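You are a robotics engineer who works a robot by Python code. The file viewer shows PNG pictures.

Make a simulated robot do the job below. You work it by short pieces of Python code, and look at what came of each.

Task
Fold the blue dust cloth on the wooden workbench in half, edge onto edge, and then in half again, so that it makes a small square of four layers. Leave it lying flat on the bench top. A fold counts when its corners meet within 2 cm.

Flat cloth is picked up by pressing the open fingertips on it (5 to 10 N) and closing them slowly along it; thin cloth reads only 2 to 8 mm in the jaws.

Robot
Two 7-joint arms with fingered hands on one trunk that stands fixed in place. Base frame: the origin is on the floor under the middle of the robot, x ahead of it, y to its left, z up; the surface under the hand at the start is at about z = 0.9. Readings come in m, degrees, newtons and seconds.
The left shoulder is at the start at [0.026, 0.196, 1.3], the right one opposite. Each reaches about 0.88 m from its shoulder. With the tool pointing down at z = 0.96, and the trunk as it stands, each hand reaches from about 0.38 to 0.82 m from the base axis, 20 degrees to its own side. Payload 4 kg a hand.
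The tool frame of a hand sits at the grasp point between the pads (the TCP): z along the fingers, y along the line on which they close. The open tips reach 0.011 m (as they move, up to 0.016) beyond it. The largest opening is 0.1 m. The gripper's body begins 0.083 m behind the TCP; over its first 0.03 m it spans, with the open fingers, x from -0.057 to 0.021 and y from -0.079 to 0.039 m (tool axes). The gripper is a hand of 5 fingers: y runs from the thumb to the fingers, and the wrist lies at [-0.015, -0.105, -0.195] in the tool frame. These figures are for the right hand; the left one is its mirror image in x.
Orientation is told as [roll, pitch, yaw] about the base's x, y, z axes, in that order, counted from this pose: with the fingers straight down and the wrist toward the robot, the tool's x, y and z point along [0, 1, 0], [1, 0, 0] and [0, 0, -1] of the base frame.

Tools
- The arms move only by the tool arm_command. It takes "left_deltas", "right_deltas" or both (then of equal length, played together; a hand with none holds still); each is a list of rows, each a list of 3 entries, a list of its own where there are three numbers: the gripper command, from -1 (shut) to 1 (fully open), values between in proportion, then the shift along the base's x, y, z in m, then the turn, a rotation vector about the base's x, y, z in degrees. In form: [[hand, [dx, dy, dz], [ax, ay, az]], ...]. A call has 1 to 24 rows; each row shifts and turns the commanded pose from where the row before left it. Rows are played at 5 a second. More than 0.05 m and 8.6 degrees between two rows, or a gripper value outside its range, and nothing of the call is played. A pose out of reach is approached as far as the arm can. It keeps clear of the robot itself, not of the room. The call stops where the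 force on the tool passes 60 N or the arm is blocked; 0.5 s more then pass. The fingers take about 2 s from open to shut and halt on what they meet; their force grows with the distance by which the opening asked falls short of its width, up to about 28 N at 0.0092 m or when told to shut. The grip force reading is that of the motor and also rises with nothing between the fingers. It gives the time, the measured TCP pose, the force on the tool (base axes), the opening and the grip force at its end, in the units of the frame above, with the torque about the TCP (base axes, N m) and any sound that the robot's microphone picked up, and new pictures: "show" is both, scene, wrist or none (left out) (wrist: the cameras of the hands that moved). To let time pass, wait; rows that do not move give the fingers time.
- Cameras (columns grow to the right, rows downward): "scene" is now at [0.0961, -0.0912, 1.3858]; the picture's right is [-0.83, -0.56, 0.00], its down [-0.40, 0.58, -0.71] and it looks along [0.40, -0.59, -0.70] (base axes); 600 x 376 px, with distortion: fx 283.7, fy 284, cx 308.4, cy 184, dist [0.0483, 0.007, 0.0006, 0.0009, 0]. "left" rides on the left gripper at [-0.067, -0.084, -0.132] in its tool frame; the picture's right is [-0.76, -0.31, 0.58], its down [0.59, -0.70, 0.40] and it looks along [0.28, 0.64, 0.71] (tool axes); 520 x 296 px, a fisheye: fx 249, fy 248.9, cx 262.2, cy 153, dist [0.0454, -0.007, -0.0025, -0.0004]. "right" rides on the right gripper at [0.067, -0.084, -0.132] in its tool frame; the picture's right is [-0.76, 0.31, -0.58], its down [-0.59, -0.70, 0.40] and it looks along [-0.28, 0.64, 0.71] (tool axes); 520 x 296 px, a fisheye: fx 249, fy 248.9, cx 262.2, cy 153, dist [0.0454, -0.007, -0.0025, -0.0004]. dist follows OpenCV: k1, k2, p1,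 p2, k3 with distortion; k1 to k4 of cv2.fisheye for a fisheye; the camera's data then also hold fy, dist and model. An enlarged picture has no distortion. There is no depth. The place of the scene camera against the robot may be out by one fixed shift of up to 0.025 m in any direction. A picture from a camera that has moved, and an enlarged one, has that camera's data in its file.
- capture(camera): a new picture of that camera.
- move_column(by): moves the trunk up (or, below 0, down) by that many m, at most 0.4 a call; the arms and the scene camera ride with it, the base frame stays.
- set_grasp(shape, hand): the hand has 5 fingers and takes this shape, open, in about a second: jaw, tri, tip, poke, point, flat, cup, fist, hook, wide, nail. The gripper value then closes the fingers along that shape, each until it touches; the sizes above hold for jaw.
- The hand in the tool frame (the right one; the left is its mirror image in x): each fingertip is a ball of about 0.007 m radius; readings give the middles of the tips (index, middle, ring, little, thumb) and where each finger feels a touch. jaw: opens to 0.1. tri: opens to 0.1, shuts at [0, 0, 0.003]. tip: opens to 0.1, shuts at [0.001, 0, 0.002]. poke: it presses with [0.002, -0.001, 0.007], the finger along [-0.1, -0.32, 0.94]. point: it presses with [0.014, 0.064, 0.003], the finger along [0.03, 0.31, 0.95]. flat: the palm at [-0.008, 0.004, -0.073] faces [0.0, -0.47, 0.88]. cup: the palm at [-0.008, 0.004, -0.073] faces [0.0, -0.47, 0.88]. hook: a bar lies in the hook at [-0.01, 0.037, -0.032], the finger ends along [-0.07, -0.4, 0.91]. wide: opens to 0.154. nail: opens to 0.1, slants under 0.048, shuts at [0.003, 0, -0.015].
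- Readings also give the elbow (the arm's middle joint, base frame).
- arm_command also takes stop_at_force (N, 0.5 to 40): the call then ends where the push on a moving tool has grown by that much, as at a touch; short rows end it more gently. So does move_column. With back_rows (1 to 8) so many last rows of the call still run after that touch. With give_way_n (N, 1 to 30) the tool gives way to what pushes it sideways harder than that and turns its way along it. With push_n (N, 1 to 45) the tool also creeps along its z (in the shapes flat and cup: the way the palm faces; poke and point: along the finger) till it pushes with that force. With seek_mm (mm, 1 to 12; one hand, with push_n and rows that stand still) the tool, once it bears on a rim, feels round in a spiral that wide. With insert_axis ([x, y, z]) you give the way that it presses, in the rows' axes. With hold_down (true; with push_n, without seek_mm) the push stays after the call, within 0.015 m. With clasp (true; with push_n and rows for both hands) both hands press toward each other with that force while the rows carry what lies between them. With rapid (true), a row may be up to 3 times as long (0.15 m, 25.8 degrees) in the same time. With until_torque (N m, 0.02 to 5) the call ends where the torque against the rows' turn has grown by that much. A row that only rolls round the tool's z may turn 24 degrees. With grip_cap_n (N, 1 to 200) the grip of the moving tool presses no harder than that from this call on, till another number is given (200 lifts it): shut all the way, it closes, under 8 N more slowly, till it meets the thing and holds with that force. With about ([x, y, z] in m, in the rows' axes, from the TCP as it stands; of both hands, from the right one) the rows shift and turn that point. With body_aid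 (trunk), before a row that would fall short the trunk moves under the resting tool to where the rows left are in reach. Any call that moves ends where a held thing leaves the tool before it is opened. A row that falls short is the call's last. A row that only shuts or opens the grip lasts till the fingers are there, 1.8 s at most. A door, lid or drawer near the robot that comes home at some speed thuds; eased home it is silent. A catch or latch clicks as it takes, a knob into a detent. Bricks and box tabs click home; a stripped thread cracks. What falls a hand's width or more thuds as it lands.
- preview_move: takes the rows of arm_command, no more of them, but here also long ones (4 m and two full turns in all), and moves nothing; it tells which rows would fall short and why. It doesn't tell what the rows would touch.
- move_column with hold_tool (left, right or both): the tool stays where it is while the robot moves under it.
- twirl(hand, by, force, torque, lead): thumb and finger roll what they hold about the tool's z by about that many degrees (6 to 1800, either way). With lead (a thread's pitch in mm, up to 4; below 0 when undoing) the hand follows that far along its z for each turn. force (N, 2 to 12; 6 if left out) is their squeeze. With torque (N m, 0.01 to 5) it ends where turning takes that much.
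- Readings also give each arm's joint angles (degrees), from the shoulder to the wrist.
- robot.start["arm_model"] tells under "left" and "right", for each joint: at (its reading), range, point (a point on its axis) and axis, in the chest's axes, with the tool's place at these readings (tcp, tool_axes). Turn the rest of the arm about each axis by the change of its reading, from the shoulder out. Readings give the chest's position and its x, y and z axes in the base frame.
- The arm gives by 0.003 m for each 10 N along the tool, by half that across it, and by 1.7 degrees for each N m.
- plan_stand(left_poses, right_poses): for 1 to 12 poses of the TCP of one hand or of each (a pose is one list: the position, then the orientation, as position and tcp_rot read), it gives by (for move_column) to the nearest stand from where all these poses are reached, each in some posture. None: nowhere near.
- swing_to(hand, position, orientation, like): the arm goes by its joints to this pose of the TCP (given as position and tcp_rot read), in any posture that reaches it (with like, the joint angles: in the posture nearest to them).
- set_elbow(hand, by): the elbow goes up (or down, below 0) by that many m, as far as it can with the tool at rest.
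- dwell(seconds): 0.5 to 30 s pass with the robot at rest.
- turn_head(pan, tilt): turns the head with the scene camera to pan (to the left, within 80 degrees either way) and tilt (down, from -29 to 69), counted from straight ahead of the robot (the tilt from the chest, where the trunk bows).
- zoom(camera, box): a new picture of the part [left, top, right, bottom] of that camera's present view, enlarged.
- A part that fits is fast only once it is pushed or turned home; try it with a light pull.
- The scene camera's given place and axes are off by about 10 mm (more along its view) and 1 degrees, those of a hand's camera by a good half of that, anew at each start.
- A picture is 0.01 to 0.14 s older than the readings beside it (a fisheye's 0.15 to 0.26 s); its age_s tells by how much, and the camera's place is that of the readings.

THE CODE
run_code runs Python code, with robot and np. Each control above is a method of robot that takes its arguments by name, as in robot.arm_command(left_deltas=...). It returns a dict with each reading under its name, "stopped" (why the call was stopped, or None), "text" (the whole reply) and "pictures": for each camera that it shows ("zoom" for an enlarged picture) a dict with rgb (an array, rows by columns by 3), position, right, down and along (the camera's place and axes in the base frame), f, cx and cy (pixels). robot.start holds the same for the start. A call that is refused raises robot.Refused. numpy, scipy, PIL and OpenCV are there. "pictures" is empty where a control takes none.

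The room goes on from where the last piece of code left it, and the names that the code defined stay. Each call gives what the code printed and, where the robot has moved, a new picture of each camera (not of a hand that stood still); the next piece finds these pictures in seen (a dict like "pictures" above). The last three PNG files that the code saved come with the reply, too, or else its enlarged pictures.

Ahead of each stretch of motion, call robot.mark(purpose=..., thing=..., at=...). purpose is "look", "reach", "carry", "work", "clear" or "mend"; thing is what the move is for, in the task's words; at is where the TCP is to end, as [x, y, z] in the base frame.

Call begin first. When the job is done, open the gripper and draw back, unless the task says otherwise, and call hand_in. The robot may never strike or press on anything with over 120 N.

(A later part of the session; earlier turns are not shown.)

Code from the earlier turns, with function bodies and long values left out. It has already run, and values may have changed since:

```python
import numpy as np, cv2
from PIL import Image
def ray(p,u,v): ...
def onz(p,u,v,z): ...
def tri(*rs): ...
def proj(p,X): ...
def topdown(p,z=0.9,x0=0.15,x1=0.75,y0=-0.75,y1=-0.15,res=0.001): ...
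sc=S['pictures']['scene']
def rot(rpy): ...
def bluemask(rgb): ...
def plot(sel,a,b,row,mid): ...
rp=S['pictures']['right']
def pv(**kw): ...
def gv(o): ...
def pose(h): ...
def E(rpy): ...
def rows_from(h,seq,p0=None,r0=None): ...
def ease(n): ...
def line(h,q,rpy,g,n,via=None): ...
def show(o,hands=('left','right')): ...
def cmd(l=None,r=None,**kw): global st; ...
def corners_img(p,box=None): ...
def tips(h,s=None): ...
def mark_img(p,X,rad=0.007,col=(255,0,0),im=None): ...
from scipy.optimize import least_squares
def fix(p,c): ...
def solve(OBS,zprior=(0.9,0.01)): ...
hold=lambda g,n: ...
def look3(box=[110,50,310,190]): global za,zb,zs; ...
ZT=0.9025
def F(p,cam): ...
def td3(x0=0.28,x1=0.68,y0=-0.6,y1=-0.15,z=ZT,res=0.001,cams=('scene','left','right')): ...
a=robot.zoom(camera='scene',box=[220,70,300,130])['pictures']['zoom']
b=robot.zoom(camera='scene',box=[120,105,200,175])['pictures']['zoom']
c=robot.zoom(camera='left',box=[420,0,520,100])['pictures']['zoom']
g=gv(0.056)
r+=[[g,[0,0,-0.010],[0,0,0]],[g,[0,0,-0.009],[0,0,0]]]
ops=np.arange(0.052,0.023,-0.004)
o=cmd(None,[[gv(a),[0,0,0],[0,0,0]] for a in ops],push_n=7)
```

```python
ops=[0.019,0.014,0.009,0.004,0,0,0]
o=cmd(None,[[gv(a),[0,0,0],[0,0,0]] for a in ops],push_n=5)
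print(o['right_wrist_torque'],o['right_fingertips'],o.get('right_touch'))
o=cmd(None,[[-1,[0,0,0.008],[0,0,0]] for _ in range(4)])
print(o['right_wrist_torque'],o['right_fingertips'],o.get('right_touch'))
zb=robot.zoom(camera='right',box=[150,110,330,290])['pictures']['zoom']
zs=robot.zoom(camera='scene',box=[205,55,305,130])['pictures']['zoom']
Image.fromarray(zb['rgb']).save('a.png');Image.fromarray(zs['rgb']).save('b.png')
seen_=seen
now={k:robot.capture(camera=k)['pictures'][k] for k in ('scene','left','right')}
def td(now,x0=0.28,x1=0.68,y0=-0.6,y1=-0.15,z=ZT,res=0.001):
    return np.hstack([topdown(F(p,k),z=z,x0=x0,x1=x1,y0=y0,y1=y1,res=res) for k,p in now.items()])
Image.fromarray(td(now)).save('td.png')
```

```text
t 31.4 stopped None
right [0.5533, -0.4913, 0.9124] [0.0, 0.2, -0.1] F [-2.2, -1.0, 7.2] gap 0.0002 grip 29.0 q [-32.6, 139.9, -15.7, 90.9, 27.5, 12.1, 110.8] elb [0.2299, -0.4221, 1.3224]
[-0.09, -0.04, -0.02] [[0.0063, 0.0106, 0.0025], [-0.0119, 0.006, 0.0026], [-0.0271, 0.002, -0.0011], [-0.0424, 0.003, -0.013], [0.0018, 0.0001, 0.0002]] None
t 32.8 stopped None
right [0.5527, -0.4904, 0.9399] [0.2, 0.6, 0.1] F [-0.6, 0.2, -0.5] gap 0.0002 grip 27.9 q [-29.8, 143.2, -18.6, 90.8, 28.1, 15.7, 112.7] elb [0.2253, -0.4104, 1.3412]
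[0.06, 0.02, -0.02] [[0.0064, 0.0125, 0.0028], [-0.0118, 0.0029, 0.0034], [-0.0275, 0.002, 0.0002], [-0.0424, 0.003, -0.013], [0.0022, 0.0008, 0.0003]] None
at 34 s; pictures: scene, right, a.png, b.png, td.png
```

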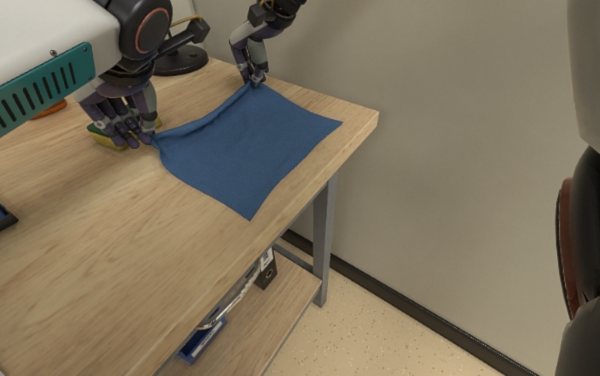

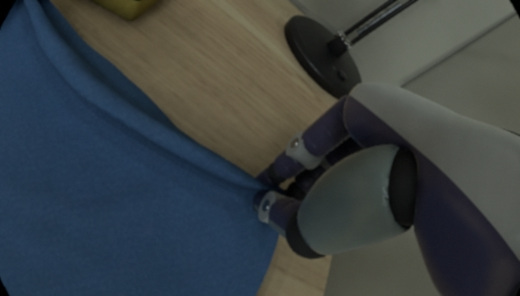

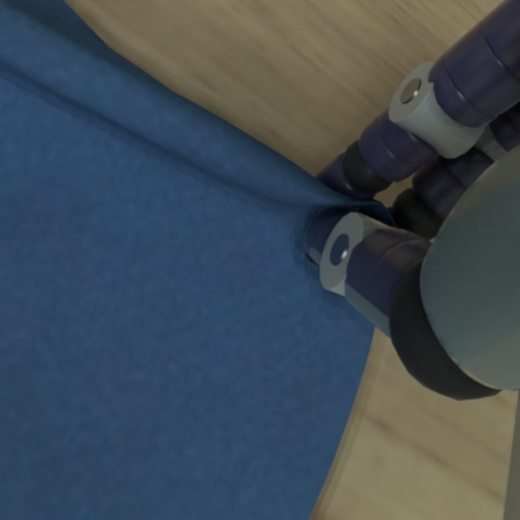

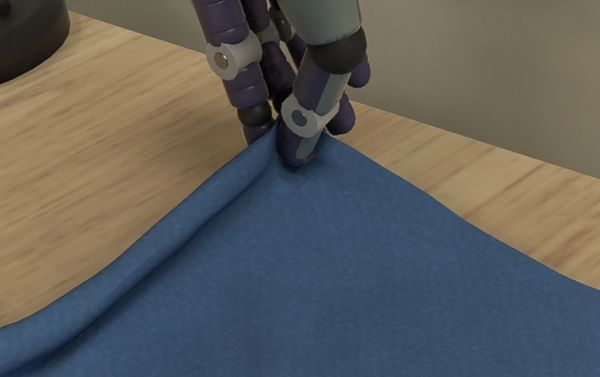

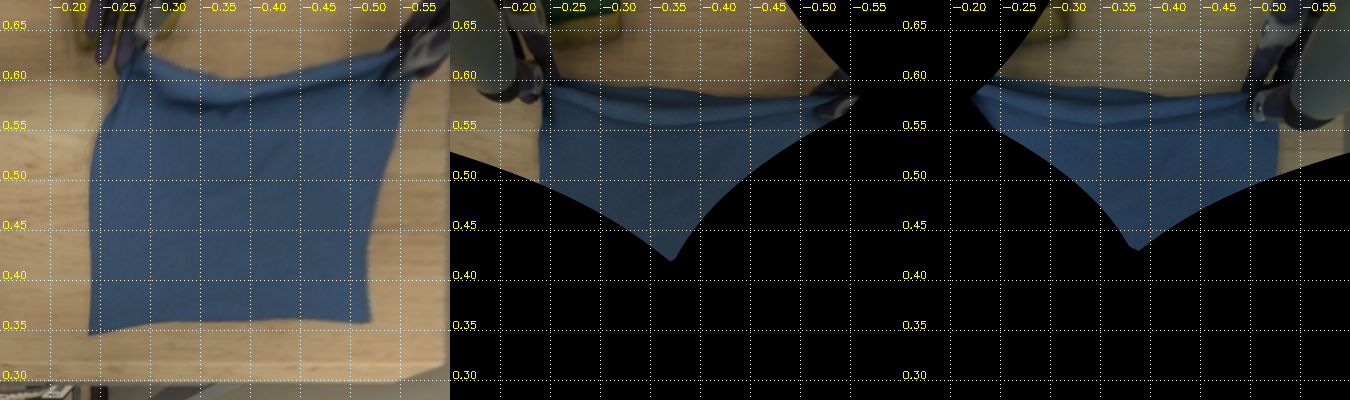

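```python
robot.mark(purpose='work',thing='fold the blue dust cloth in half',at=[0.525,-0.497,1.0])
l=line('left',[0.525,-0.254,1.005],[0,-8,0],-1,7,via=[0.555,-0.256,0.98])
r=line('right',[0.518,-0.497,1.0],[0,-8,0],-1,7,via=[0.545,-0.494,0.975])
t=robot.preview_move(left_deltas=l,right_deltas=r)['text']; print(t[:200])
if 'every row is in reach' in t:
    o=cmd(l,r)
    za=robot.zoom(camera='left',box=[200,0,520,296])['pictures']['zoom']
    zb=robot.zoom(camera='right',box=[0,0,320,296])['pictures']['zoom']
    zs=robot.zoom(camera='scene',box=[130,20,370,240])['pictures']['zoom']
```

```text
every row is in reach
left fingertips at the last pose, as now bent (base frame): [[0.539, -0.261, 1.003], [0.52, -0.244, 1.004], [0.525, -0.227, 1.004], [0.525, -0.211, 1.018], [0.534, -0.254, 1.01]]
t 35.5 stopped None
left [0.5235, -0.2534, 1.0048] [-0.2, -7.9, -0.2] F [-0.2, -2.7, -0.8] gap 0.0 grip 27.9 q [100.8, -14.5, -88.0, 76.9, 50.1, -92.1, 89.9] elb [0.3712, 0.0801, 1.1753]
right [0.5186, -0.4973, 1.001] [0.3, -7.9, 0.0] F [0.6, 2.6, 0.3] gap 0.0002 grip 27.8 q [-10.7, 138.1, -25.1, 101.7, 26.0, 10.5, 107.0] elb [0.1429, -0.4349, 1.3721]
at 36 s; pictures: scene, right, left, 120_zoom.png, 121_zoom.png, 122_zoom.png
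```

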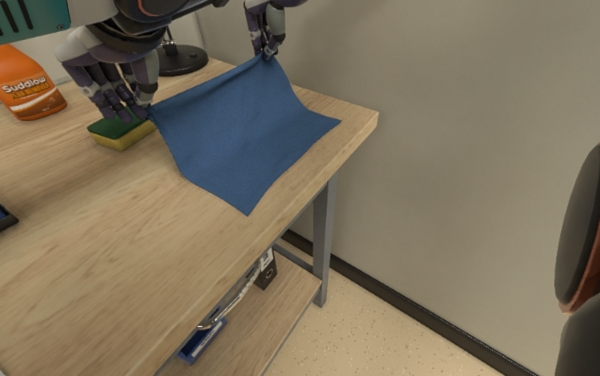

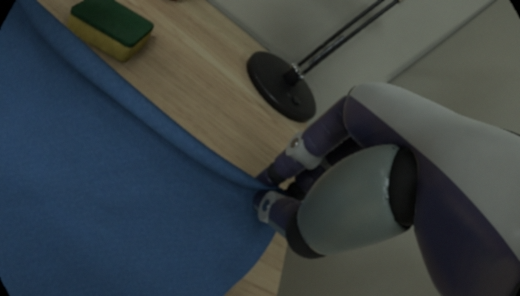

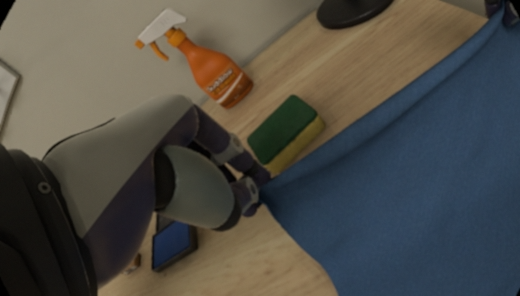

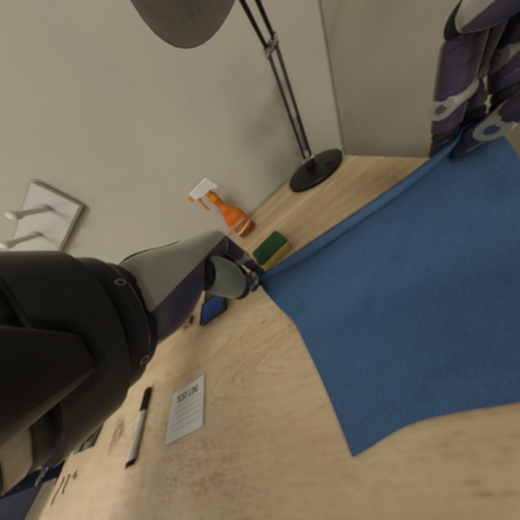

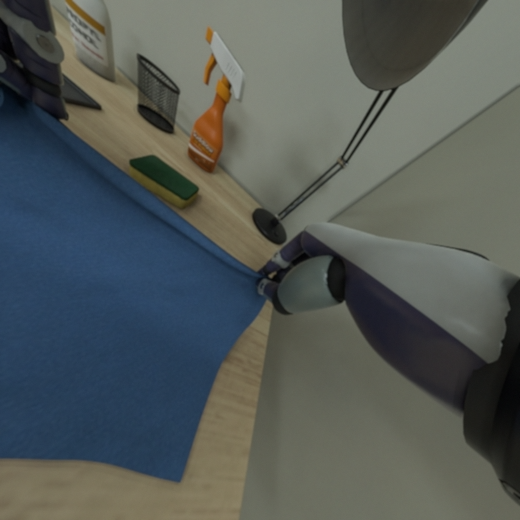

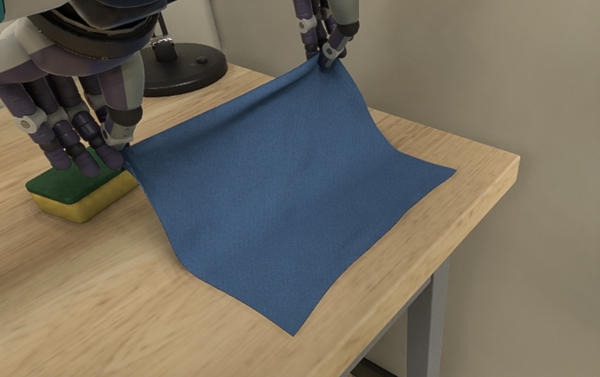

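```python
zsF=F(zs,'scene')
for n,q in [('D',(293,336)),('kinkL',(186,268)),('C',(456,170)),('kinkR',(397,151))]: print(n,onz(zsF,*q,ZT))
print('D',onz(F(za,'left'),353,457,ZT),'kinkL',onz(F(za,'left'),297,326,ZT),'C',onz(F(zb,'right'),181,482,ZT),'kinkR',onz(F(zb,'right'),222,365,ZT))
print(tri(ray(zsF,186,268),ray(F(za,'left'),297,326)))
a=robot.zoom(camera='scene',box=[135,90,235,190])['pictures']['zoom']
b=robot.zoom(camera='scene',box=[240,40,345,130])['pictures']['zoom']
c=robot.zoom(camera='left',box=[430,0,520,90])['pictures']['zoom']
d=robot.zoom(camera='left',box=[225,150,355,296])['pictures']['zoom']
def tile(ps,h=520):
    return np.hstack([cv2.resize(p['rgb'],(int(p['rgb'].shape[1]*h/p['rgb'].shape[0]),h),interpolation=cv2.INTER_CUBIC) for p in ps])
Image.fromarray(tile([a,b])).save('a.png');Image.fromarray(tile([c,d])).save('b.png')
Image.fromarray(td({k:robot.capture(camera=k)['pictures'][k] for k in ('scene',)})).save('td.png')
```

```text
D [ 0.3525 -0.2427  0.9025]
kinkL [ 0.4881 -0.247   0.9025]
C [ 0.3625 -0.5242  0.9025]
kinkR [ 0.442  -0.5216  0.9025]
D [ 0.3552 -0.2432  0.9025] kinkL [ 0.4796 -0.245   0.9025] C [ 0.359  -0.5217  0.9025] kinkR [ 0.4403 -0.5219  0.9025]
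(array([ 0.4797, -0.2452,  0.9079]), [0.002120946855992561, 0.0021209468559925475])
at 36 s; pictures: a.png, b.png, td.png
```

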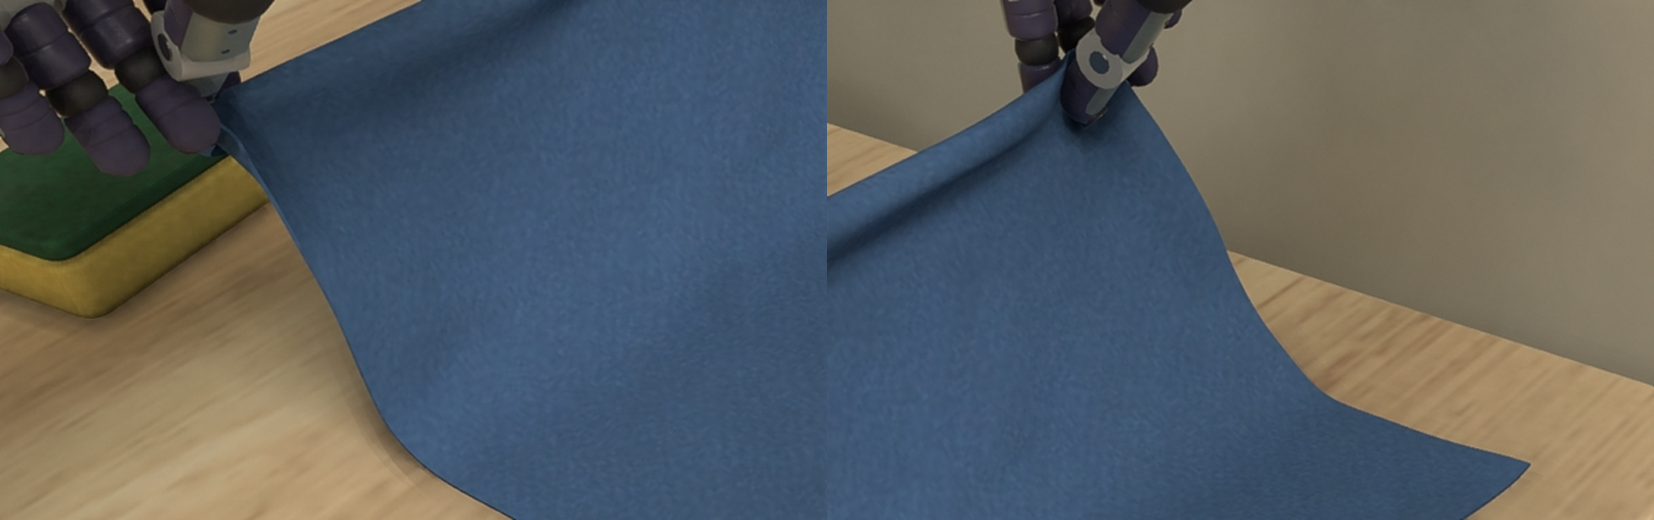

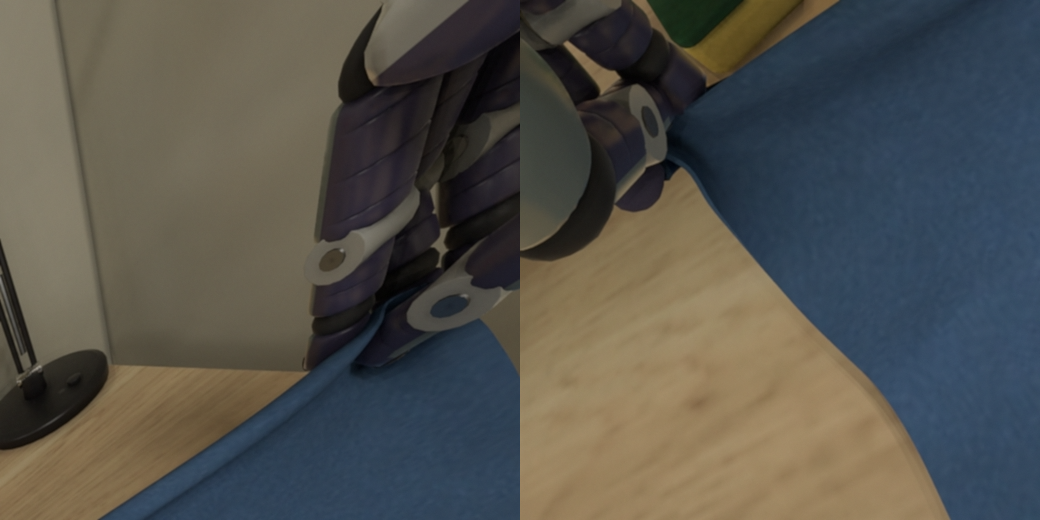

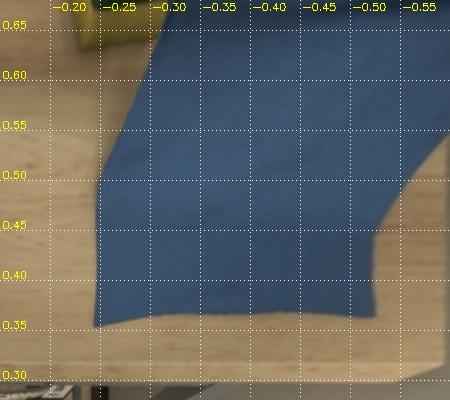

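```python
zaF,zbF=F(za,'left'),F(zb,'right')
# shade rim: fit a horizontal circle through rim points of two views
rim=[(zaF,[(134,5),(150,28),(168,43),(188,48),(208,38),(225,18),(234,2)]),(zbF,[(343,15),(345,45),(355,72),(368,87),(385,89),(410,75),(440,48),(465,22)]),(F(sc,'scene'),[(103,8),(110,13),(140,14),(170,11),(189,4)])]
def rres(x):
    return [np.hypot(*(onz(p,u,v,x[2])[:2]-x[:2]))-x[3] for p,qs in rim[:2] for u,v in qs]
s_=least_squares(rres,[.72,-.46,1.24,.07]); print(s_.x,np.round(s_.fun,3))
l=line('left',[0.575,-0.137,1.155],[0,-20,0],-1,12,via=[0.535,-0.235,1.12])
r=line('right',[0.575,-0.375,1.13],[0,-20,0],-1,12,via=[0.532,-0.472,1.10])
pv(left_deltas=l,right_deltas=r)
dl=[[-1,[-0.06,0,-0.03],[0,0,0]],[-1,[-0.08,0,-0.07],[0,5,0]],[-1,[-0.08,0,-0.08],[0,10,0]],[-1,[0.07,0,-0.02],[0,5,0]],[-1,[0.05,0,-0.03],[0,0,0]]]
pv(left_deltas=l+dl,right_deltas=r+dl)
```

```text
[ 0.6226 -0.4035  1.2011  0.0697] [ 0.017  0.006 -0.007 -0.014 -0.008  0.     0.002 -0.012  0.005  0.015
  0.014  0.002 -0.01  -0.008 -0.002]
right hand would fall short: row 11 (row 11: joint 2, 7 at its end (1 is at the shoulder); short by 0.009 m and 1.0 degrees; another posture of the arm reaches the last pose; with body_aid the robot looks for a place from which the rows are in reach)
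left fingertips at the last pose, as now bent (base frame): [[0.589, -0.144, 1.157], [0.572, -0.127, 1.154], [0.577, -0.11, 1.155], [0.574, -0.094, 1.168], [0.584, -0.137, 1.162]]
right fingertips at the last pose, as now bent (base frame): [[0.586, -0.368, 1.131], [0.578, -0.386, 1.129], [0.574, -0.401, 1.131], [0.572, -0.417, 1.144], [0.574, -0.372, 1.13]]
right hand would fall short: row 11, 12, 13 (row 11: joint 2, 7 at its end (1 is at the shoulder); short by 0.009 m and 1.0 degrees; another posture of the arm reaches the last pose; with body_aid the robot looks for a place from which the rows are in reach)
left fingertips at the last pose, as now bent (base frame): [[0.489, -0.144, 0.922], [0.472, -0.127, 0.925], [0.477, -0.11, 0.924], [0.479, -0.094, 0.938], [0.486, -0.137, 0.929]]
right fingertips at the last pose, as now bent (base frame): [[0.485, -0.368, 0.897], [0.477, -0.386, 0.897], [0.474, -0.401, 0.9], [0.476, -0.417, 0.913], [0.474, -0.372, 0.9]]
at 36 s; pictures: scene
```

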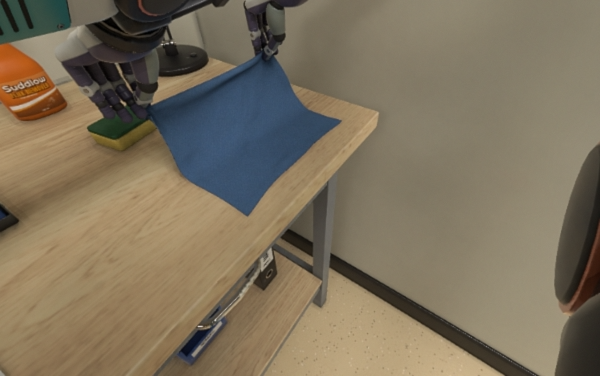

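```python
a=robot.zoom(camera='left',box=[190,0,400,110])['pictures']['zoom']
b=robot.zoom(camera='right',box=[130,0,340,110])['pictures']['zoom']
aF,bF=F(a,'left'),F(b,'right')
Image.fromarray(tile([a,b],400)).save('a.png')
Image.fromarray(np.hstack([cv2.resize(sc['rgb'][0:140,60:260],None,fx=3,fy=3,interpolation=cv2.INTER_CUBIC),cv2.resize(rp['rgb'][0:140,280:480],None,fx=3,fy=3,interpolation=cv2.INTER_CUBIC)])).save('b.png')
print(a['rgb'].shape,b['rgb'].shape,aF['position'],bF['position'])
for p,qs in rim:
    print(p['position'])
    for q in qs:
        o_,d=ray(p,*q); print('  ',q,[np.round(o_+d*(x-o_[0])/d[0],3) for x in (0.6,0.65,0.7,0.75)])
```

```text
(520, 520, 3) (520, 520, 3) [ 0.4157 -0.3212  1.1309] [ 0.4236 -0.4287  1.1088]
[ 0.4149 -0.3204  1.1307]
   (134, 5) [array([ 0.6  , -0.334,  1.213]), array([ 0.65 , -0.338,  1.235]), array([ 0.7  , -0.342,  1.257]), array([ 0.75 , -0.346,  1.28 ])]
   (150, 28) [array([ 0.6  , -0.334,  1.204]), array([ 0.65 , -0.338,  1.224]), array([ 0.7  , -0.342,  1.244]), array([ 0.75 , -0.346,  1.263])]
   (168, 43) [array([ 0.6  , -0.339,  1.195]), array([ 0.65 , -0.344,  1.212]), array([ 0.7  , -0.349,  1.229]), array([ 0.75 , -0.354,  1.246])]
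   (188, 48) [array([ 0.6  , -0.349,  1.185]), array([ 0.65 , -0.356,  1.2  ]), array([ 0.7  , -0.364,  1.215]), array([ 0.75 , -0.372,  1.23 ])]
   (208, 38) [array([ 0.6  , -0.365,  1.18 ]), array([ 0.65 , -0.377,  1.193]), array([ 0.7  , -0.389,  1.206]), array([ 0.75 , -0.401,  1.219])]
   (225, 18) [array([ 0.6  , -0.381,  1.178]), array([ 0.65 , -0.398,  1.19 ]), array([ 0.7  , -0.414,  1.203]), array([ 0.75 , -0.431,  1.216])]
   (234, 2) [array([ 0.6  , -0.391,  1.178]), array([ 0.65 , -0.41 ,  1.191]), array([ 0.7  , -0.429,  1.203]), array([ 0.75 , -0.448,  1.216])]
[ 0.4234 -0.4282  1.109 ]
   (343, 15) [array([ 0.6  , -0.398,  1.173]), array([ 0.65 , -0.39 ,  1.191]), array([ 0.7  , -0.381,  1.209]), array([ 0.75 , -0.373,  1.228])]
   (345, 45) [array([ 0.6  , -0.41 ,  1.168]), array([ 0.65 , -0.404,  1.185]), array([ 0.7  , -0.399,  1.202]), array([ 0.75 , -0.394,  1.219])]
   (355, 72) [array([ 0.6  , -0.426,  1.167]), array([ 0.65 , -0.426,  1.183]), array([ 0.7  , -0.425,  1.2  ]), array([ 0.75 , -0.425,  1.216])]
   (368, 87) [array([ 0.6  , -0.441,  1.169]), array([ 0.65 , -0.445,  1.186]), array([ 0.7  , -0.448,  1.203]), array([ 0.75 , -0.452,  1.22 ])]
   (385, 89) [array([ 0.6  , -0.452,  1.176]), array([ 0.65 , -0.458,  1.195]), array([ 0.7  , -0.465,  1.214]), array([ 0.75 , -0.472,  1.233])]
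   (410, 75) [array([ 0.6  , -0.458,  1.188]), array([ 0.65 , -0.467,  1.211]), array([ 0.7  , -0.475,  1.233]), array([ 0.75 , -0.484,  1.255])]
   (440, 48) [array([ 0.6  , -0.46 ,  1.202]), array([ 0.65 , -0.469,  1.228]), array([ 0.7  , -0.478,  1.255]), array([ 0.75 , -0.487,  1.281])]
   (465, 22) [array([ 0.6  , -0.46 ,  1.212]), array([ 0.65 , -0.469,  1.241]), array([ 0.7  , -0.478,  1.27 ]), array([ 0.75 , -0.487,  1.3  ])]
[ 0.1168 -0.0876  1.3713]
   (103, 8) [array([ 0.6  , -0.304,  1.259]), array([ 0.65 , -0.327,  1.248]), array([ 0.7  , -0.349,  1.236]), array([ 0.75 , -0.372,  1.225])]
   (110, 13) [array([ 0.6  , -0.31 ,  1.253]), array([ 0.65 , -0.333,  1.24 ]), array([ 0.7  , -0.356,  1.228]), array([ 0.75 , -0.379,  1.216])]
   (140, 14) [array([ 0.6  , -0.351,  1.244]), array([ 0.65 , -0.378,  1.23 ]), array([ 0.7  , -0.405,  1.217]), array([ 0.75 , -0.432,  1.204])]
   (170, 11) [array([ 0.6  , -0.401,  1.238]), array([ 0.65 , -0.433,  1.224]), array([ 0.7  , -0.465,  1.21 ]), array([ 0.75 , -0.498,  1.196])]
   (189, 4) [array([ 0.6 , -0.44,  1.24]), array([ 0.65 , -0.476,  1.227]), array([ 0.7  , -0.512,  1.213]), array([ 0.75 , -0.549,  1.2  ])]
at 36 s; pictures: a.png, b.png
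```

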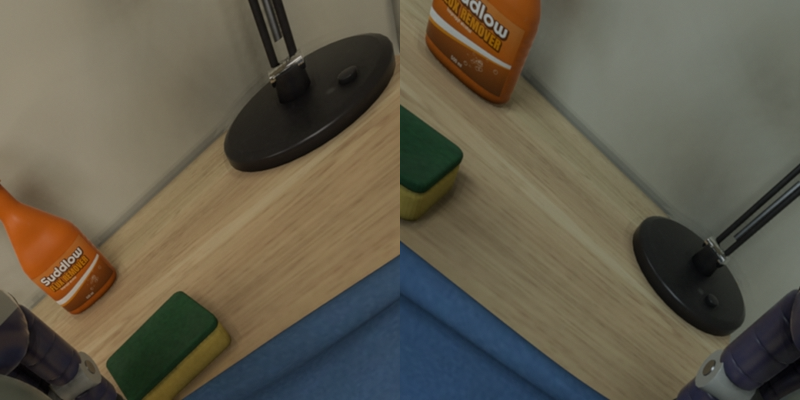

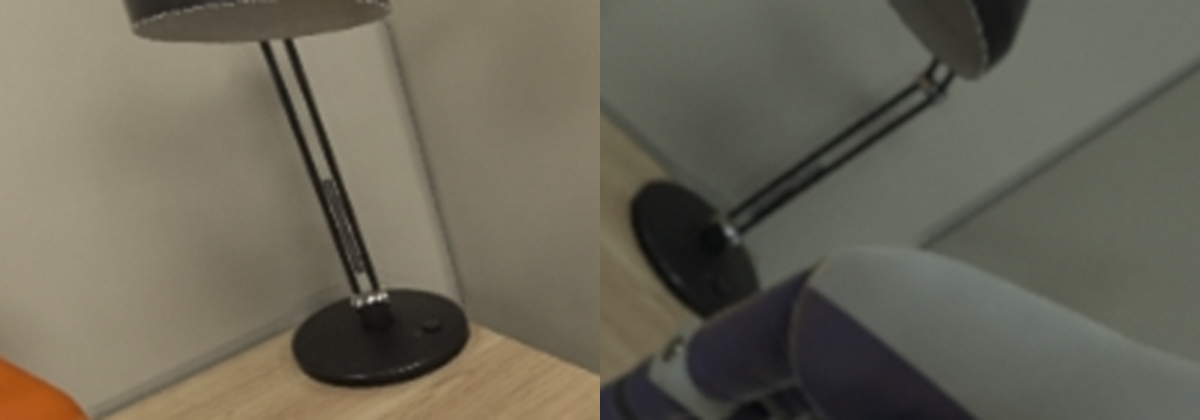

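```python
def short(**kw):
    t=robot.preview_move(**kw)['text']; return ' | '.join(x for x in t.split('\n') if 'fingertips' not in x)[:260]
for x,dy,p in [(0.56,0.115,-20),(0.56,0.115,-10),(0.56,0.115,0),(0.56,0.115,-30),(0.55,0.09,-20),(0.55,0.09,-10),(0.56,0.06,-15)]:
    l=line('left',[x,-0.2534+dy,1.155],[0,p,0],-1,12,via=[0.535,-0.235,1.12])
    r=line('right',[x,-0.4914+dy,1.13],[0,p,0],-1,12,via=[0.532,-0.472,1.10])
    print(x,dy,p,short(left_deltas=l,right_deltas=r))
```

```text
0.56 0.115 -20 right hand would fall short: row 11 (row 11: joint 2, 7 at its end (1 is at the shoulder); short by 0.008 m and 1.0 degrees; another posture of the arm reaches the last pose; with body_aid the robot looks for a place from which the rows are in reach)
0.56 0.115 -10 right hand would fall short: row 11 (row 11: joint 2, 7 at its end (1 is at the shoulder); short by 0.015 m and 1.0 degrees; another posture of the arm reaches the last pose; with body_aid the robot looks for a place from which the rows are in reach)
0.56 0.115 0 right hand would fall short: row 10, 11 (row 10: joint 2, 7 at its end (1 is at the shoulder); short by 0.01 m and 1.0 degrees; another posture of the arm reaches the last pose; with body_aid the robot looks for a place from which the rows are in reach)
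0.56 0.115 -30 every row is in reach
0.55 0.09 -20 every row is in reach
0.55 0.09 -10 every row is in reach
0.56 0.06 -15 every row is in reach
at 36 s; pictures: scene
```

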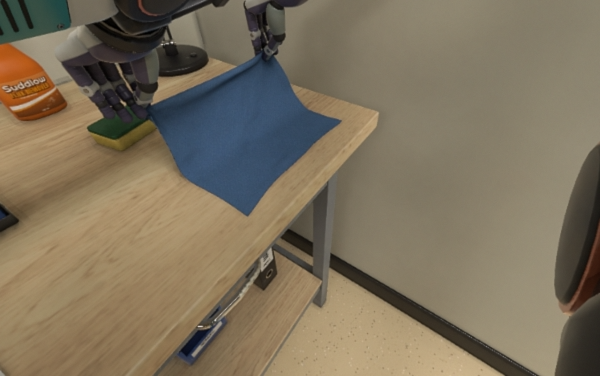

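```python
robot.mark(purpose='carry',thing='blue dust cloth, lifted to lay it down in half',at=[0.56,-0.391,1.128])
l=line('left',[0.56,-0.154,1.152],[0,-25,0],-1,12,via=[0.533,-0.238,1.12])
r=line('right',[0.56,-0.391,1.128],[0,-25,0],-1,12,via=[0.530,-0.473,1.10])
t=short(left_deltas=l,right_deltas=r);print(t)
if 'every row is in reach' in t:
    o=cmd(l,r)
    zs=robot.zoom(camera='scene',box=[40,0,340,240])['pictures']['zoom']
```

```text
every row is in reach
t 38.8 stopped None
left [0.5594, -0.1549, 1.1532] [0.2, -25.0, 0.0] F [-1.1, 0.1, 0.0] gap 0.0 grip 27.8 q [115.9, 1.8, -87.0, 93.7, 48.8, -93.9, 89.3] elb [0.3714, 0.1771, 1.2628]
right [0.5575, -0.3914, 1.1276] [-0.6, -25.3, -0.1] F [0.0, -0.6, 0.0] gap 0.0002 grip 28.5 q [1.7, 140.6, -12.4, 114.7, 29.0, -7.6, 109.9] elb [0.0951, -0.4179, 1.3993]
at 39 s; pictures: scene, right, left, 144_zoom.png
```

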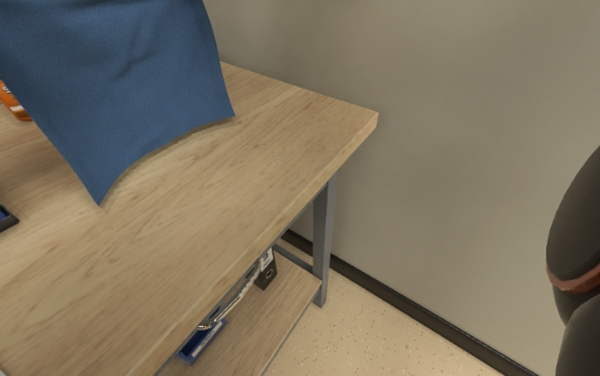

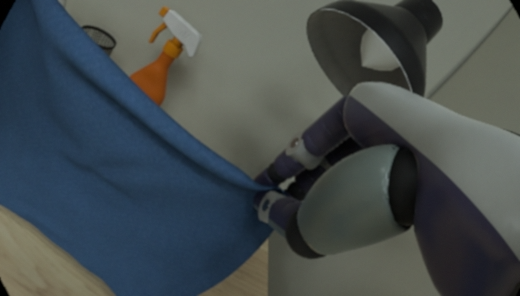

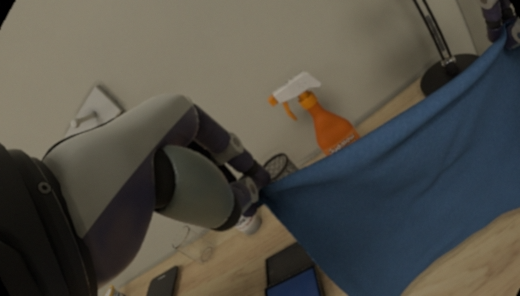

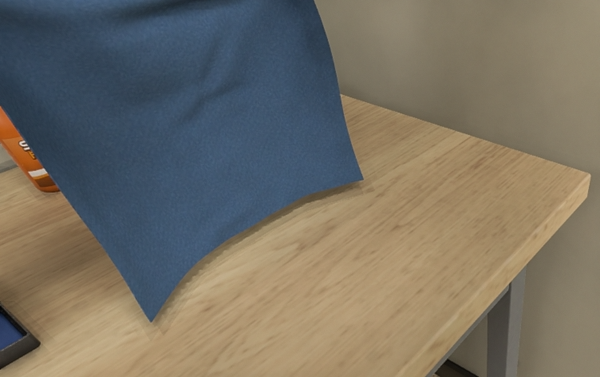

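```python
zsF=F(zs,'scene')
for n,q in [('D',(151,322)),('m1',(200,262)),('m2',(260,222)),('m3',(320,192)),('C',(362,180))]:
    o_,d=ray(zsF,*q); print(n,[np.round(o_+d*(z-o_[2])/d[2],3) for z in (0.9025,0.91,0.92,0.93,0.94)])
cur={k:robot.capture(camera=k)['pictures'][k] for k in ('scene','left','right')}
a=robot.zoom(camera='left',box=[330,130,520,296])['pictures']['zoom']
b=robot.zoom(camera='right',box=[0,130,190,296])['pictures']['zoom']
Image.fromarray(tile([a,b])).save('a.png')
for q in [(410,282),(440,255),(480,232),(519,214)]:
    o_,d=ray(F(cur['left'],'left'),*q); print('L',q,[np.round(o_+d*(z-o_[2])/d[2],3) for z in (0.9025,0.91,0.92,0.93,0.94)])
for q in [(1,205),(40,230),(80,262),(115,294)]:
    o_,d=ray(F(cur['right'],'right'),*q); print('R',q,[np.round(o_+d*(z-o_[2])/d[2],3) for z in (0.9025,0.91,0.92,0.93,0.94)])
```

```text
D [array([ 0.541, -0.141,  0.902]), array([ 0.532, -0.14 ,  0.91 ]), array([ 0.519, -0.138,  0.92 ]), array([ 0.506, -0.137,  0.93 ]), array([ 0.493, -0.135,  0.94 ])]
m1 [array([ 0.579, -0.214,  0.902]), array([ 0.569, -0.211,  0.91 ]), array([ 0.555, -0.207,  0.92 ]), array([ 0.541, -0.203,  0.93 ]), array([ 0.526, -0.199,  0.94 ])]
m2 [array([ 0.585, -0.292,  0.902]), array([ 0.575, -0.287,  0.91 ]), array([ 0.56, -0.28,  0.92]), array([ 0.546, -0.274,  0.93 ]), array([ 0.532, -0.267,  0.94 ])]
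m3 [array([ 0.575, -0.372,  0.902]), array([ 0.565, -0.365,  0.91 ]), array([ 0.551, -0.356,  0.92 ]), array([ 0.537, -0.347,  0.93 ]), array([ 0.523, -0.337,  0.94 ])]
C [array([ 0.551, -0.42 ,  0.902]), array([ 0.541, -0.412,  0.91 ]), array([ 0.528, -0.401,  0.92 ]), array([ 0.515, -0.391,  0.93 ]), array([ 0.502, -0.38 ,  0.94 ])]
L (410, 282) [array([ 0.563, -0.198,  0.902]), array([ 0.56 , -0.199,  0.91 ]), array([ 0.555, -0.199,  0.92 ]), array([ 0.551, -0.2  ,  0.93 ]), array([ 0.547, -0.201,  0.94 ])]
L (440, 255) [array([ 0.573, -0.25 ,  0.902]), array([ 0.569, -0.249,  0.91 ]), array([ 0.565, -0.249,  0.92 ]), array([ 0.56 , -0.248,  0.93 ]), array([ 0.556, -0.247,  0.94 ])]
L (480, 232) [array([ 0.564, -0.311,  0.902]), array([ 0.561, -0.309,  0.91 ]), array([ 0.557, -0.307,  0.92 ]), array([ 0.553, -0.304,  0.93 ]), array([ 0.548, -0.302,  0.94 ])]
L (519, 214) [array([ 0.546, -0.368,  0.902]), array([ 0.544, -0.364,  0.91 ]), array([ 0.54, -0.36,  0.92]), array([ 0.536, -0.356,  0.93 ]), array([ 0.532, -0.352,  0.94 ])]
R (1, 205) [array([ 0.56 , -0.189,  0.903]), array([ 0.557, -0.193,  0.91 ]), array([ 0.553, -0.197,  0.92 ]), array([ 0.549, -0.201,  0.93 ]), array([ 0.545, -0.206,  0.94 ])]
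R (40, 230) [array([ 0.57 , -0.246,  0.902]), array([ 0.566, -0.248,  0.91 ]), array([ 0.562, -0.25 ,  0.92 ]), array([ 0.557, -0.253,  0.93 ]), array([ 0.553, -0.256,  0.94 ])]
R (80, 262) [array([ 0.567, -0.306,  0.902]), array([ 0.564, -0.307,  0.91 ]), array([ 0.559, -0.307,  0.92 ]), array([ 0.555, -0.308,  0.93 ]), array([ 0.551, -0.308,  0.94 ])]
R (115, 294) [array([ 0.555, -0.359,  0.902]), array([ 0.552, -0.358,  0.91 ]), array([ 0.548, -0.357,  0.92 ]), array([ 0.544, -0.356,  0.93 ]), array([ 0.54 , -0.355,  0.94 ])]
at 41 s; pictures: a.png
```

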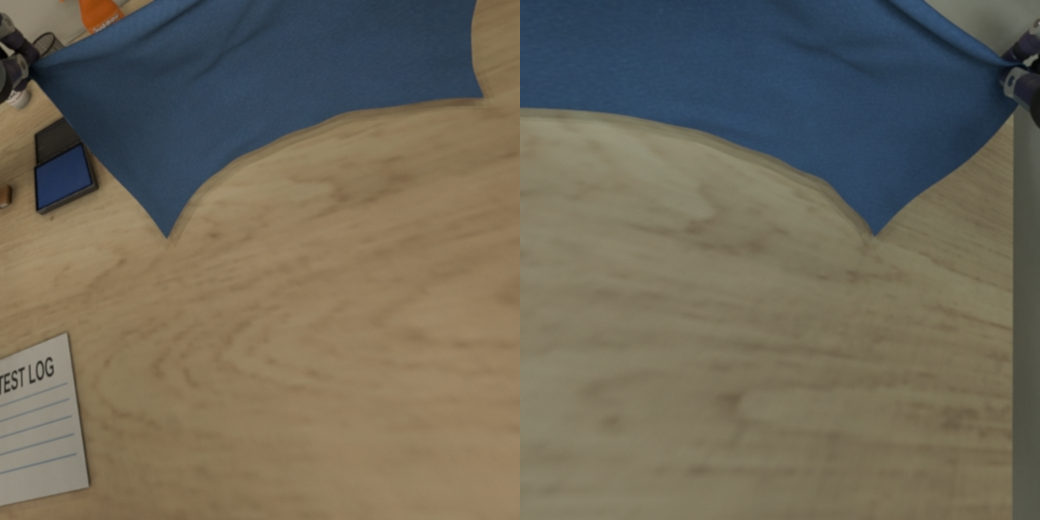

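```python
aF,bF=F(a,'left'),F(b,'right')
print('D',tri(ray(zsF,151,322),ray(aF,167,238)))
print('C',tri(ray(zsF,362,180),ray(aF,483,97),ray(bF,355,236)))
c=robot.zoom(camera='scene',box=[70,165,140,225])['pictures']['zoom']
d=robot.zoom(camera='scene',box=[195,85,265,145])['pictures']['zoom']
Image.fromarray(tile([c,d],400)).save('a.png')
```

```text
D (array([ 0.5184, -0.1391,  0.9197]), [0.0007352408188196814, 0.0007352408188196931])
C (array([ 0.5314, -0.4058,  0.9175]), [0.001478555502597425, 0.0018162617641147513, 0.0018002044517514222])
at 41 s; pictures: a.png
```

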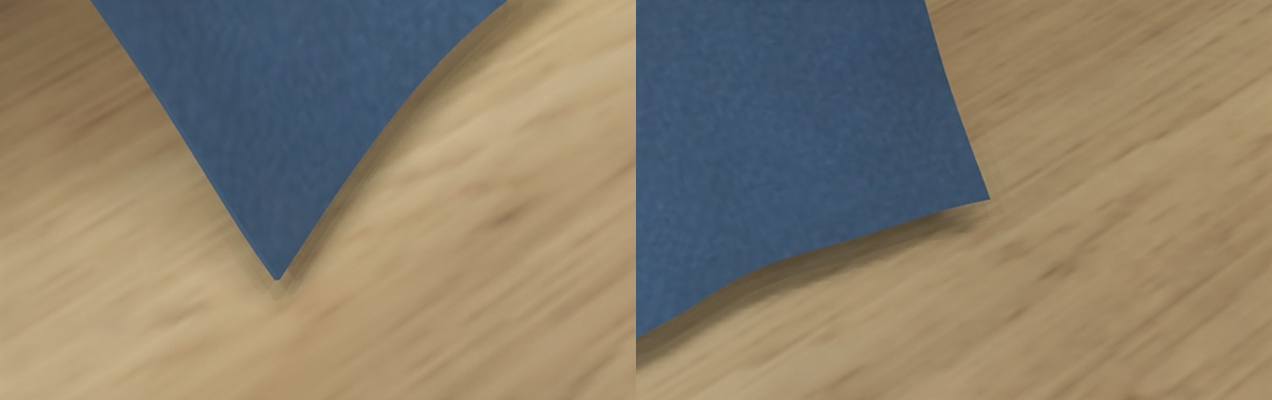

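```python
path=[(0.553,1.144),(0.540,1.135),(0.523,1.131),(0.504,1.127),(0.484,1.121),(0.464,1.111),(0.444,1.097),(0.424,1.080),(0.404,1.060),(0.385,1.040),(0.367,1.020),(0.351,1.001),(0.340,0.986),(0.335,0.975)]
n=len(path)
pit=np.linspace(-25,0,n+1)[1:]
l=rows_from('left',[(-1,[x,-0.154,z],E([0,p,0])) for (x,z),p in zip(path,pit)])
r=rows_from('right',[(-1,[x,-0.391,z-0.024],E([0,p,0])) for (x,z),p in zip(path,pit)])
t=short(left_deltas=l,right_deltas=r);print(t)
if 'every row is in reach' in t:
    robot.mark(purpose='work',thing='lay the lower half of the blue dust cloth on the bench',at=[0.335,-0.391,0.951])
    o=cmd(l,r)
    zs=robot.zoom(camera='scene',box=[60,60,380,300])['pictures']['zoom']
```

```text
every row is in reach
t 44.9 stopped None
left [0.3382, -0.1541, 0.9737] [0.1, 0.1, 0.5] F [-0.4, 0.3, -0.7] gap 0.0 grip 28.1 q [110.9, -4.8, -93.3, 119.7, 70.7, -99.5, 123.8] elb [0.3733, 0.1389, 1.2267]
right [0.3367, -0.3917, 0.9517] [-0.1, 0.2, 0.2] F [0.3, 0.3, -0.1] gap 0.0002 grip 28.1 q [30.7, 130.0, -47.9, 141.0, 68.3, -22.3, 50.5] elb [-0.0193, -0.4749, 1.3298]
at 45 s; pictures: scene, right, left, 155_zoom.png
```

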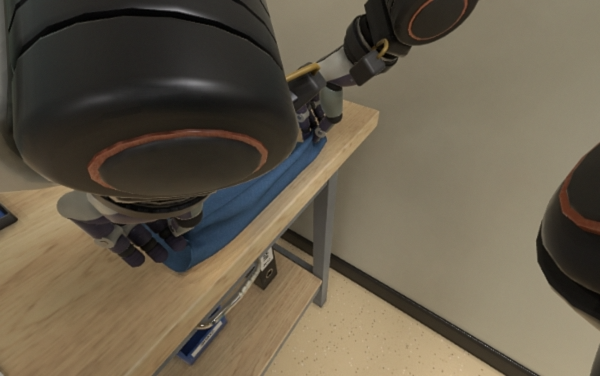

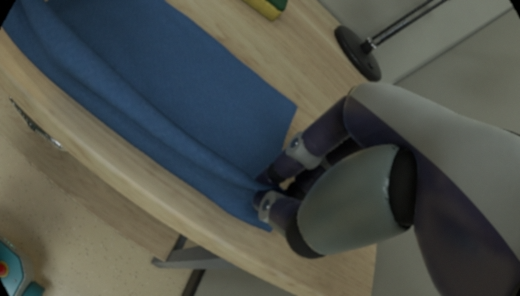

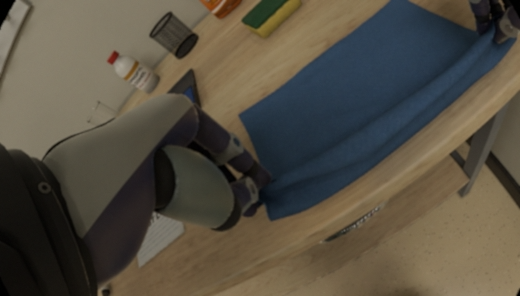

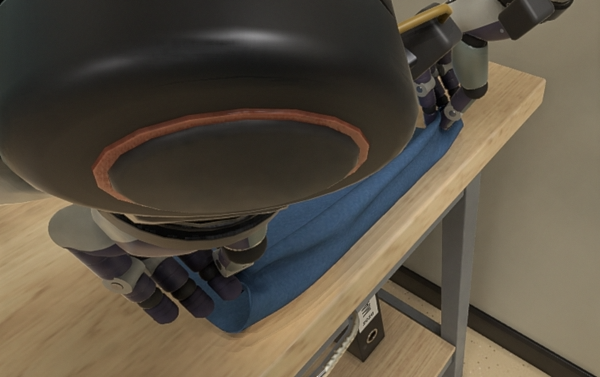

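```python
a=robot.zoom(camera='left',box=[210,80,370,240])['pictures']['zoom']
b=robot.zoom(camera='right',box=[180,80,340,240])['pictures']['zoom']
Image.fromarray(tile([a,b])).save('a.png')
Image.fromarray(td({k:seen[k] for k in ('left','right')},x0=0.28,x1=0.6,y0=-0.48,y1=-0.08,res=0.0007)).save('td.png')
print(onz(F(seen['left'],'left'),239,115,ZT),onz(F(seen['right'],'right'),297,107,ZT))
```

```text
[ 0.5143 -0.1352  0.9025] [ 0.5057 -0.412   0.9025]
at 49 s; pictures: a.png, td.png
```

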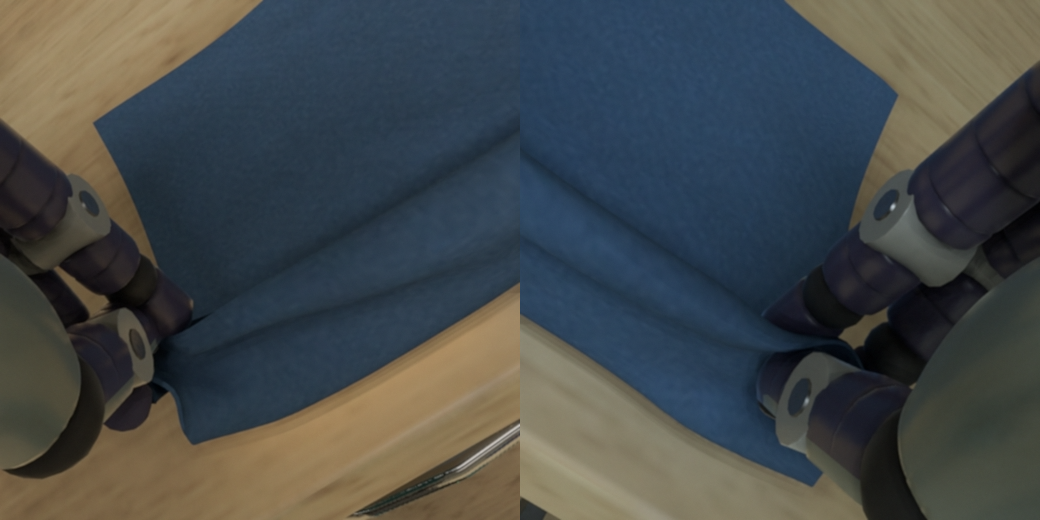

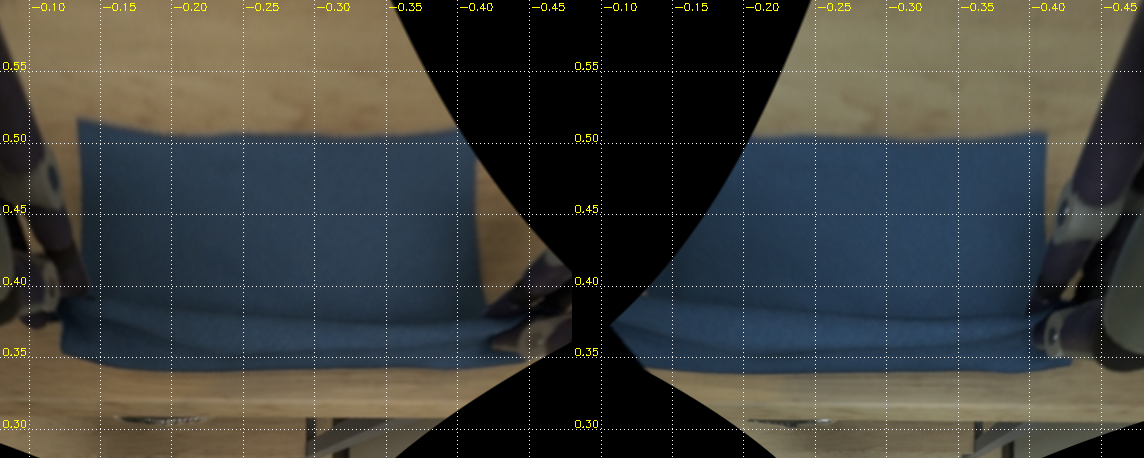

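```python
robot.mark(purpose='work',thing='fold the held edge of the blue dust cloth onto the lower edge',at=[0.428,-0.389,0.925])
l=line('left',[0.461,-0.151,0.930],[0,0,0],-1,10,via=[0.435,-0.153,0.985])
r=line('right',[0.426,-0.389,0.927],[0,0,0],-1,10,via=[0.405,-0.39,0.965])
t=short(left_deltas=l,right_deltas=r);print(t)
if 'every row is in reach' in t:
    o=cmd(l,r)
    a=robot.zoom(camera='left',box=[200,100,396,296])['pictures']['zoom']
    b=robot.zoom(camera='right',box=[140,100,336,296])['pictures']['zoom']
    zs=robot.zoom(camera='scene',box=[60,90,340,290])['pictures']['zoom']
```

```text
every row is in reach
t 51.5 stopped None
left [0.4597, -0.1514, 0.9289] [-0.3, -0.1, -0.1] F [-0.1, 0.1, -0.6] gap 0.0 grip 27.7 q [104.8, 1.4, -100.9, 104.7, 60.2, -86.6, 107.0] elb [0.3875, 0.1777, 1.1929]
right [0.4242, -0.3867, 0.9274] [0.2, -0.2, -0.3] F [-0.5, 0.8, 0.7] gap 0.0002 grip 28.0 q [15.4, 111.2, -27.1, 128.9, 65.5, -35.8, 52.1] elb [0.0544, -0.5211, 1.2559]
at 52 s; pictures: scene, right, left, 161_zoom.png, 162_zoom.png, 163_zoom.png
```

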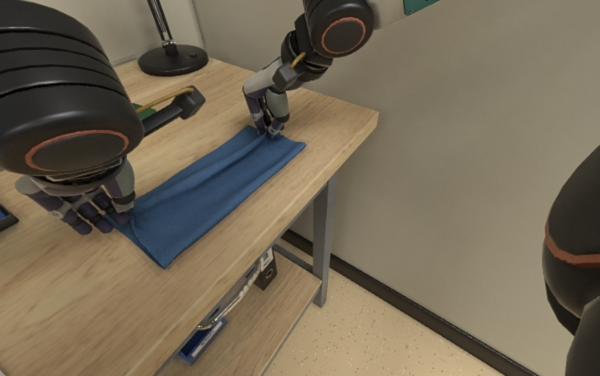

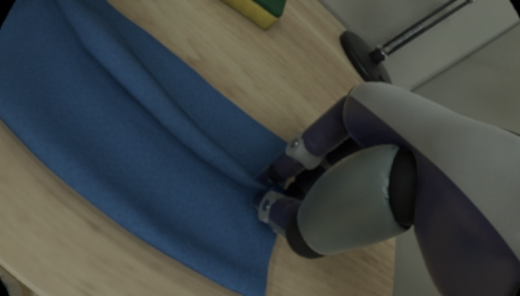

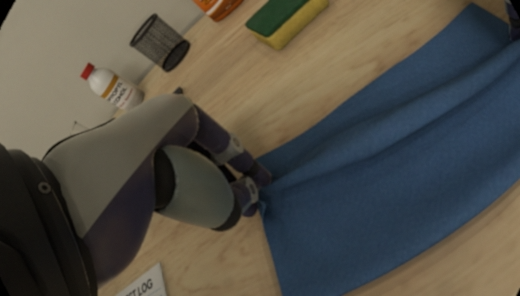

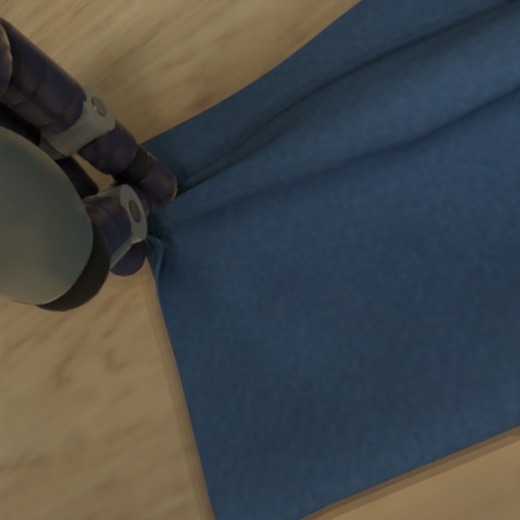

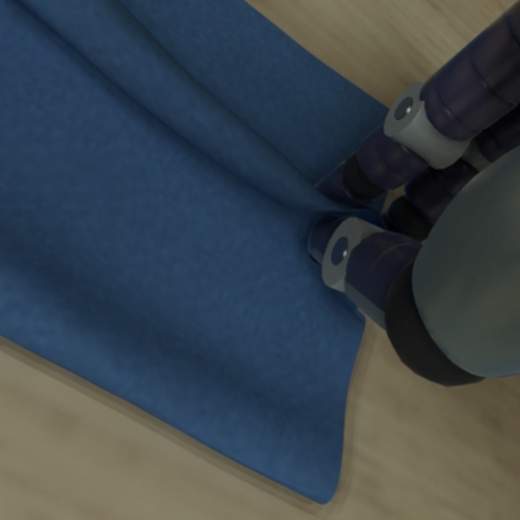

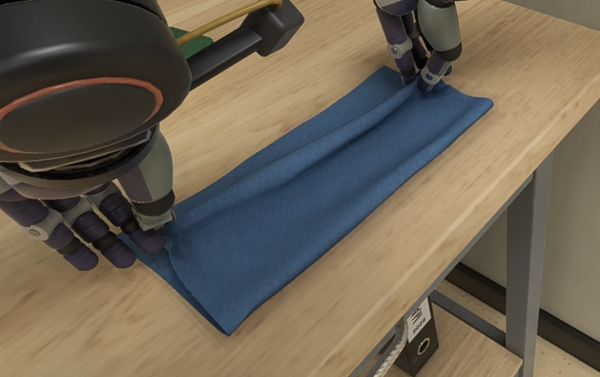

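```python
Image.fromarray(td({k:seen[k] for k in ('scene','left','right')},x0=0.30,x1=0.58,y0=-0.47,y1=-0.09,res=0.0007)).save('td.png')
zsF=F(zs,'scene')
for n,q in [('creaseL',(229,335)),('creaseR',(493,103)),('C',(383,67)),('D',(117,236))]: print(n,onz(zsF,*q,ZT),onz(zsF,*q,0.91))
print(tri(ray(zsF,493,103),ray(F(b,'right'),327,502)))
c=robot.zoom(camera='scene',box=[90,195,190,280])['pictures']['zoom']
d=robot.zoom(camera='scene',box=[225,105,315,175])['pictures']['zoom']
Image.fromarray(tile([c,d],450)).save('a.png')
```

```text
creaseL [ 0.3799 -0.1317  0.9025] [ 0.3741 -0.1307  0.91  ]
creaseR [ 0.3767 -0.4209  0.9025] [ 0.371  -0.4128  0.91  ]
C [ 0.5046 -0.4087  0.9025] [ 0.4958 -0.4009  0.91  ]
D [ 0.5169 -0.1359  0.9025] [ 0.5078 -0.1347  0.91  ]
(array([ 0.3696, -0.4116,  0.9117]), [0.0005022700391449874, 0.0005022700391450254])
at 56 s; pictures: td.png, a.png
```

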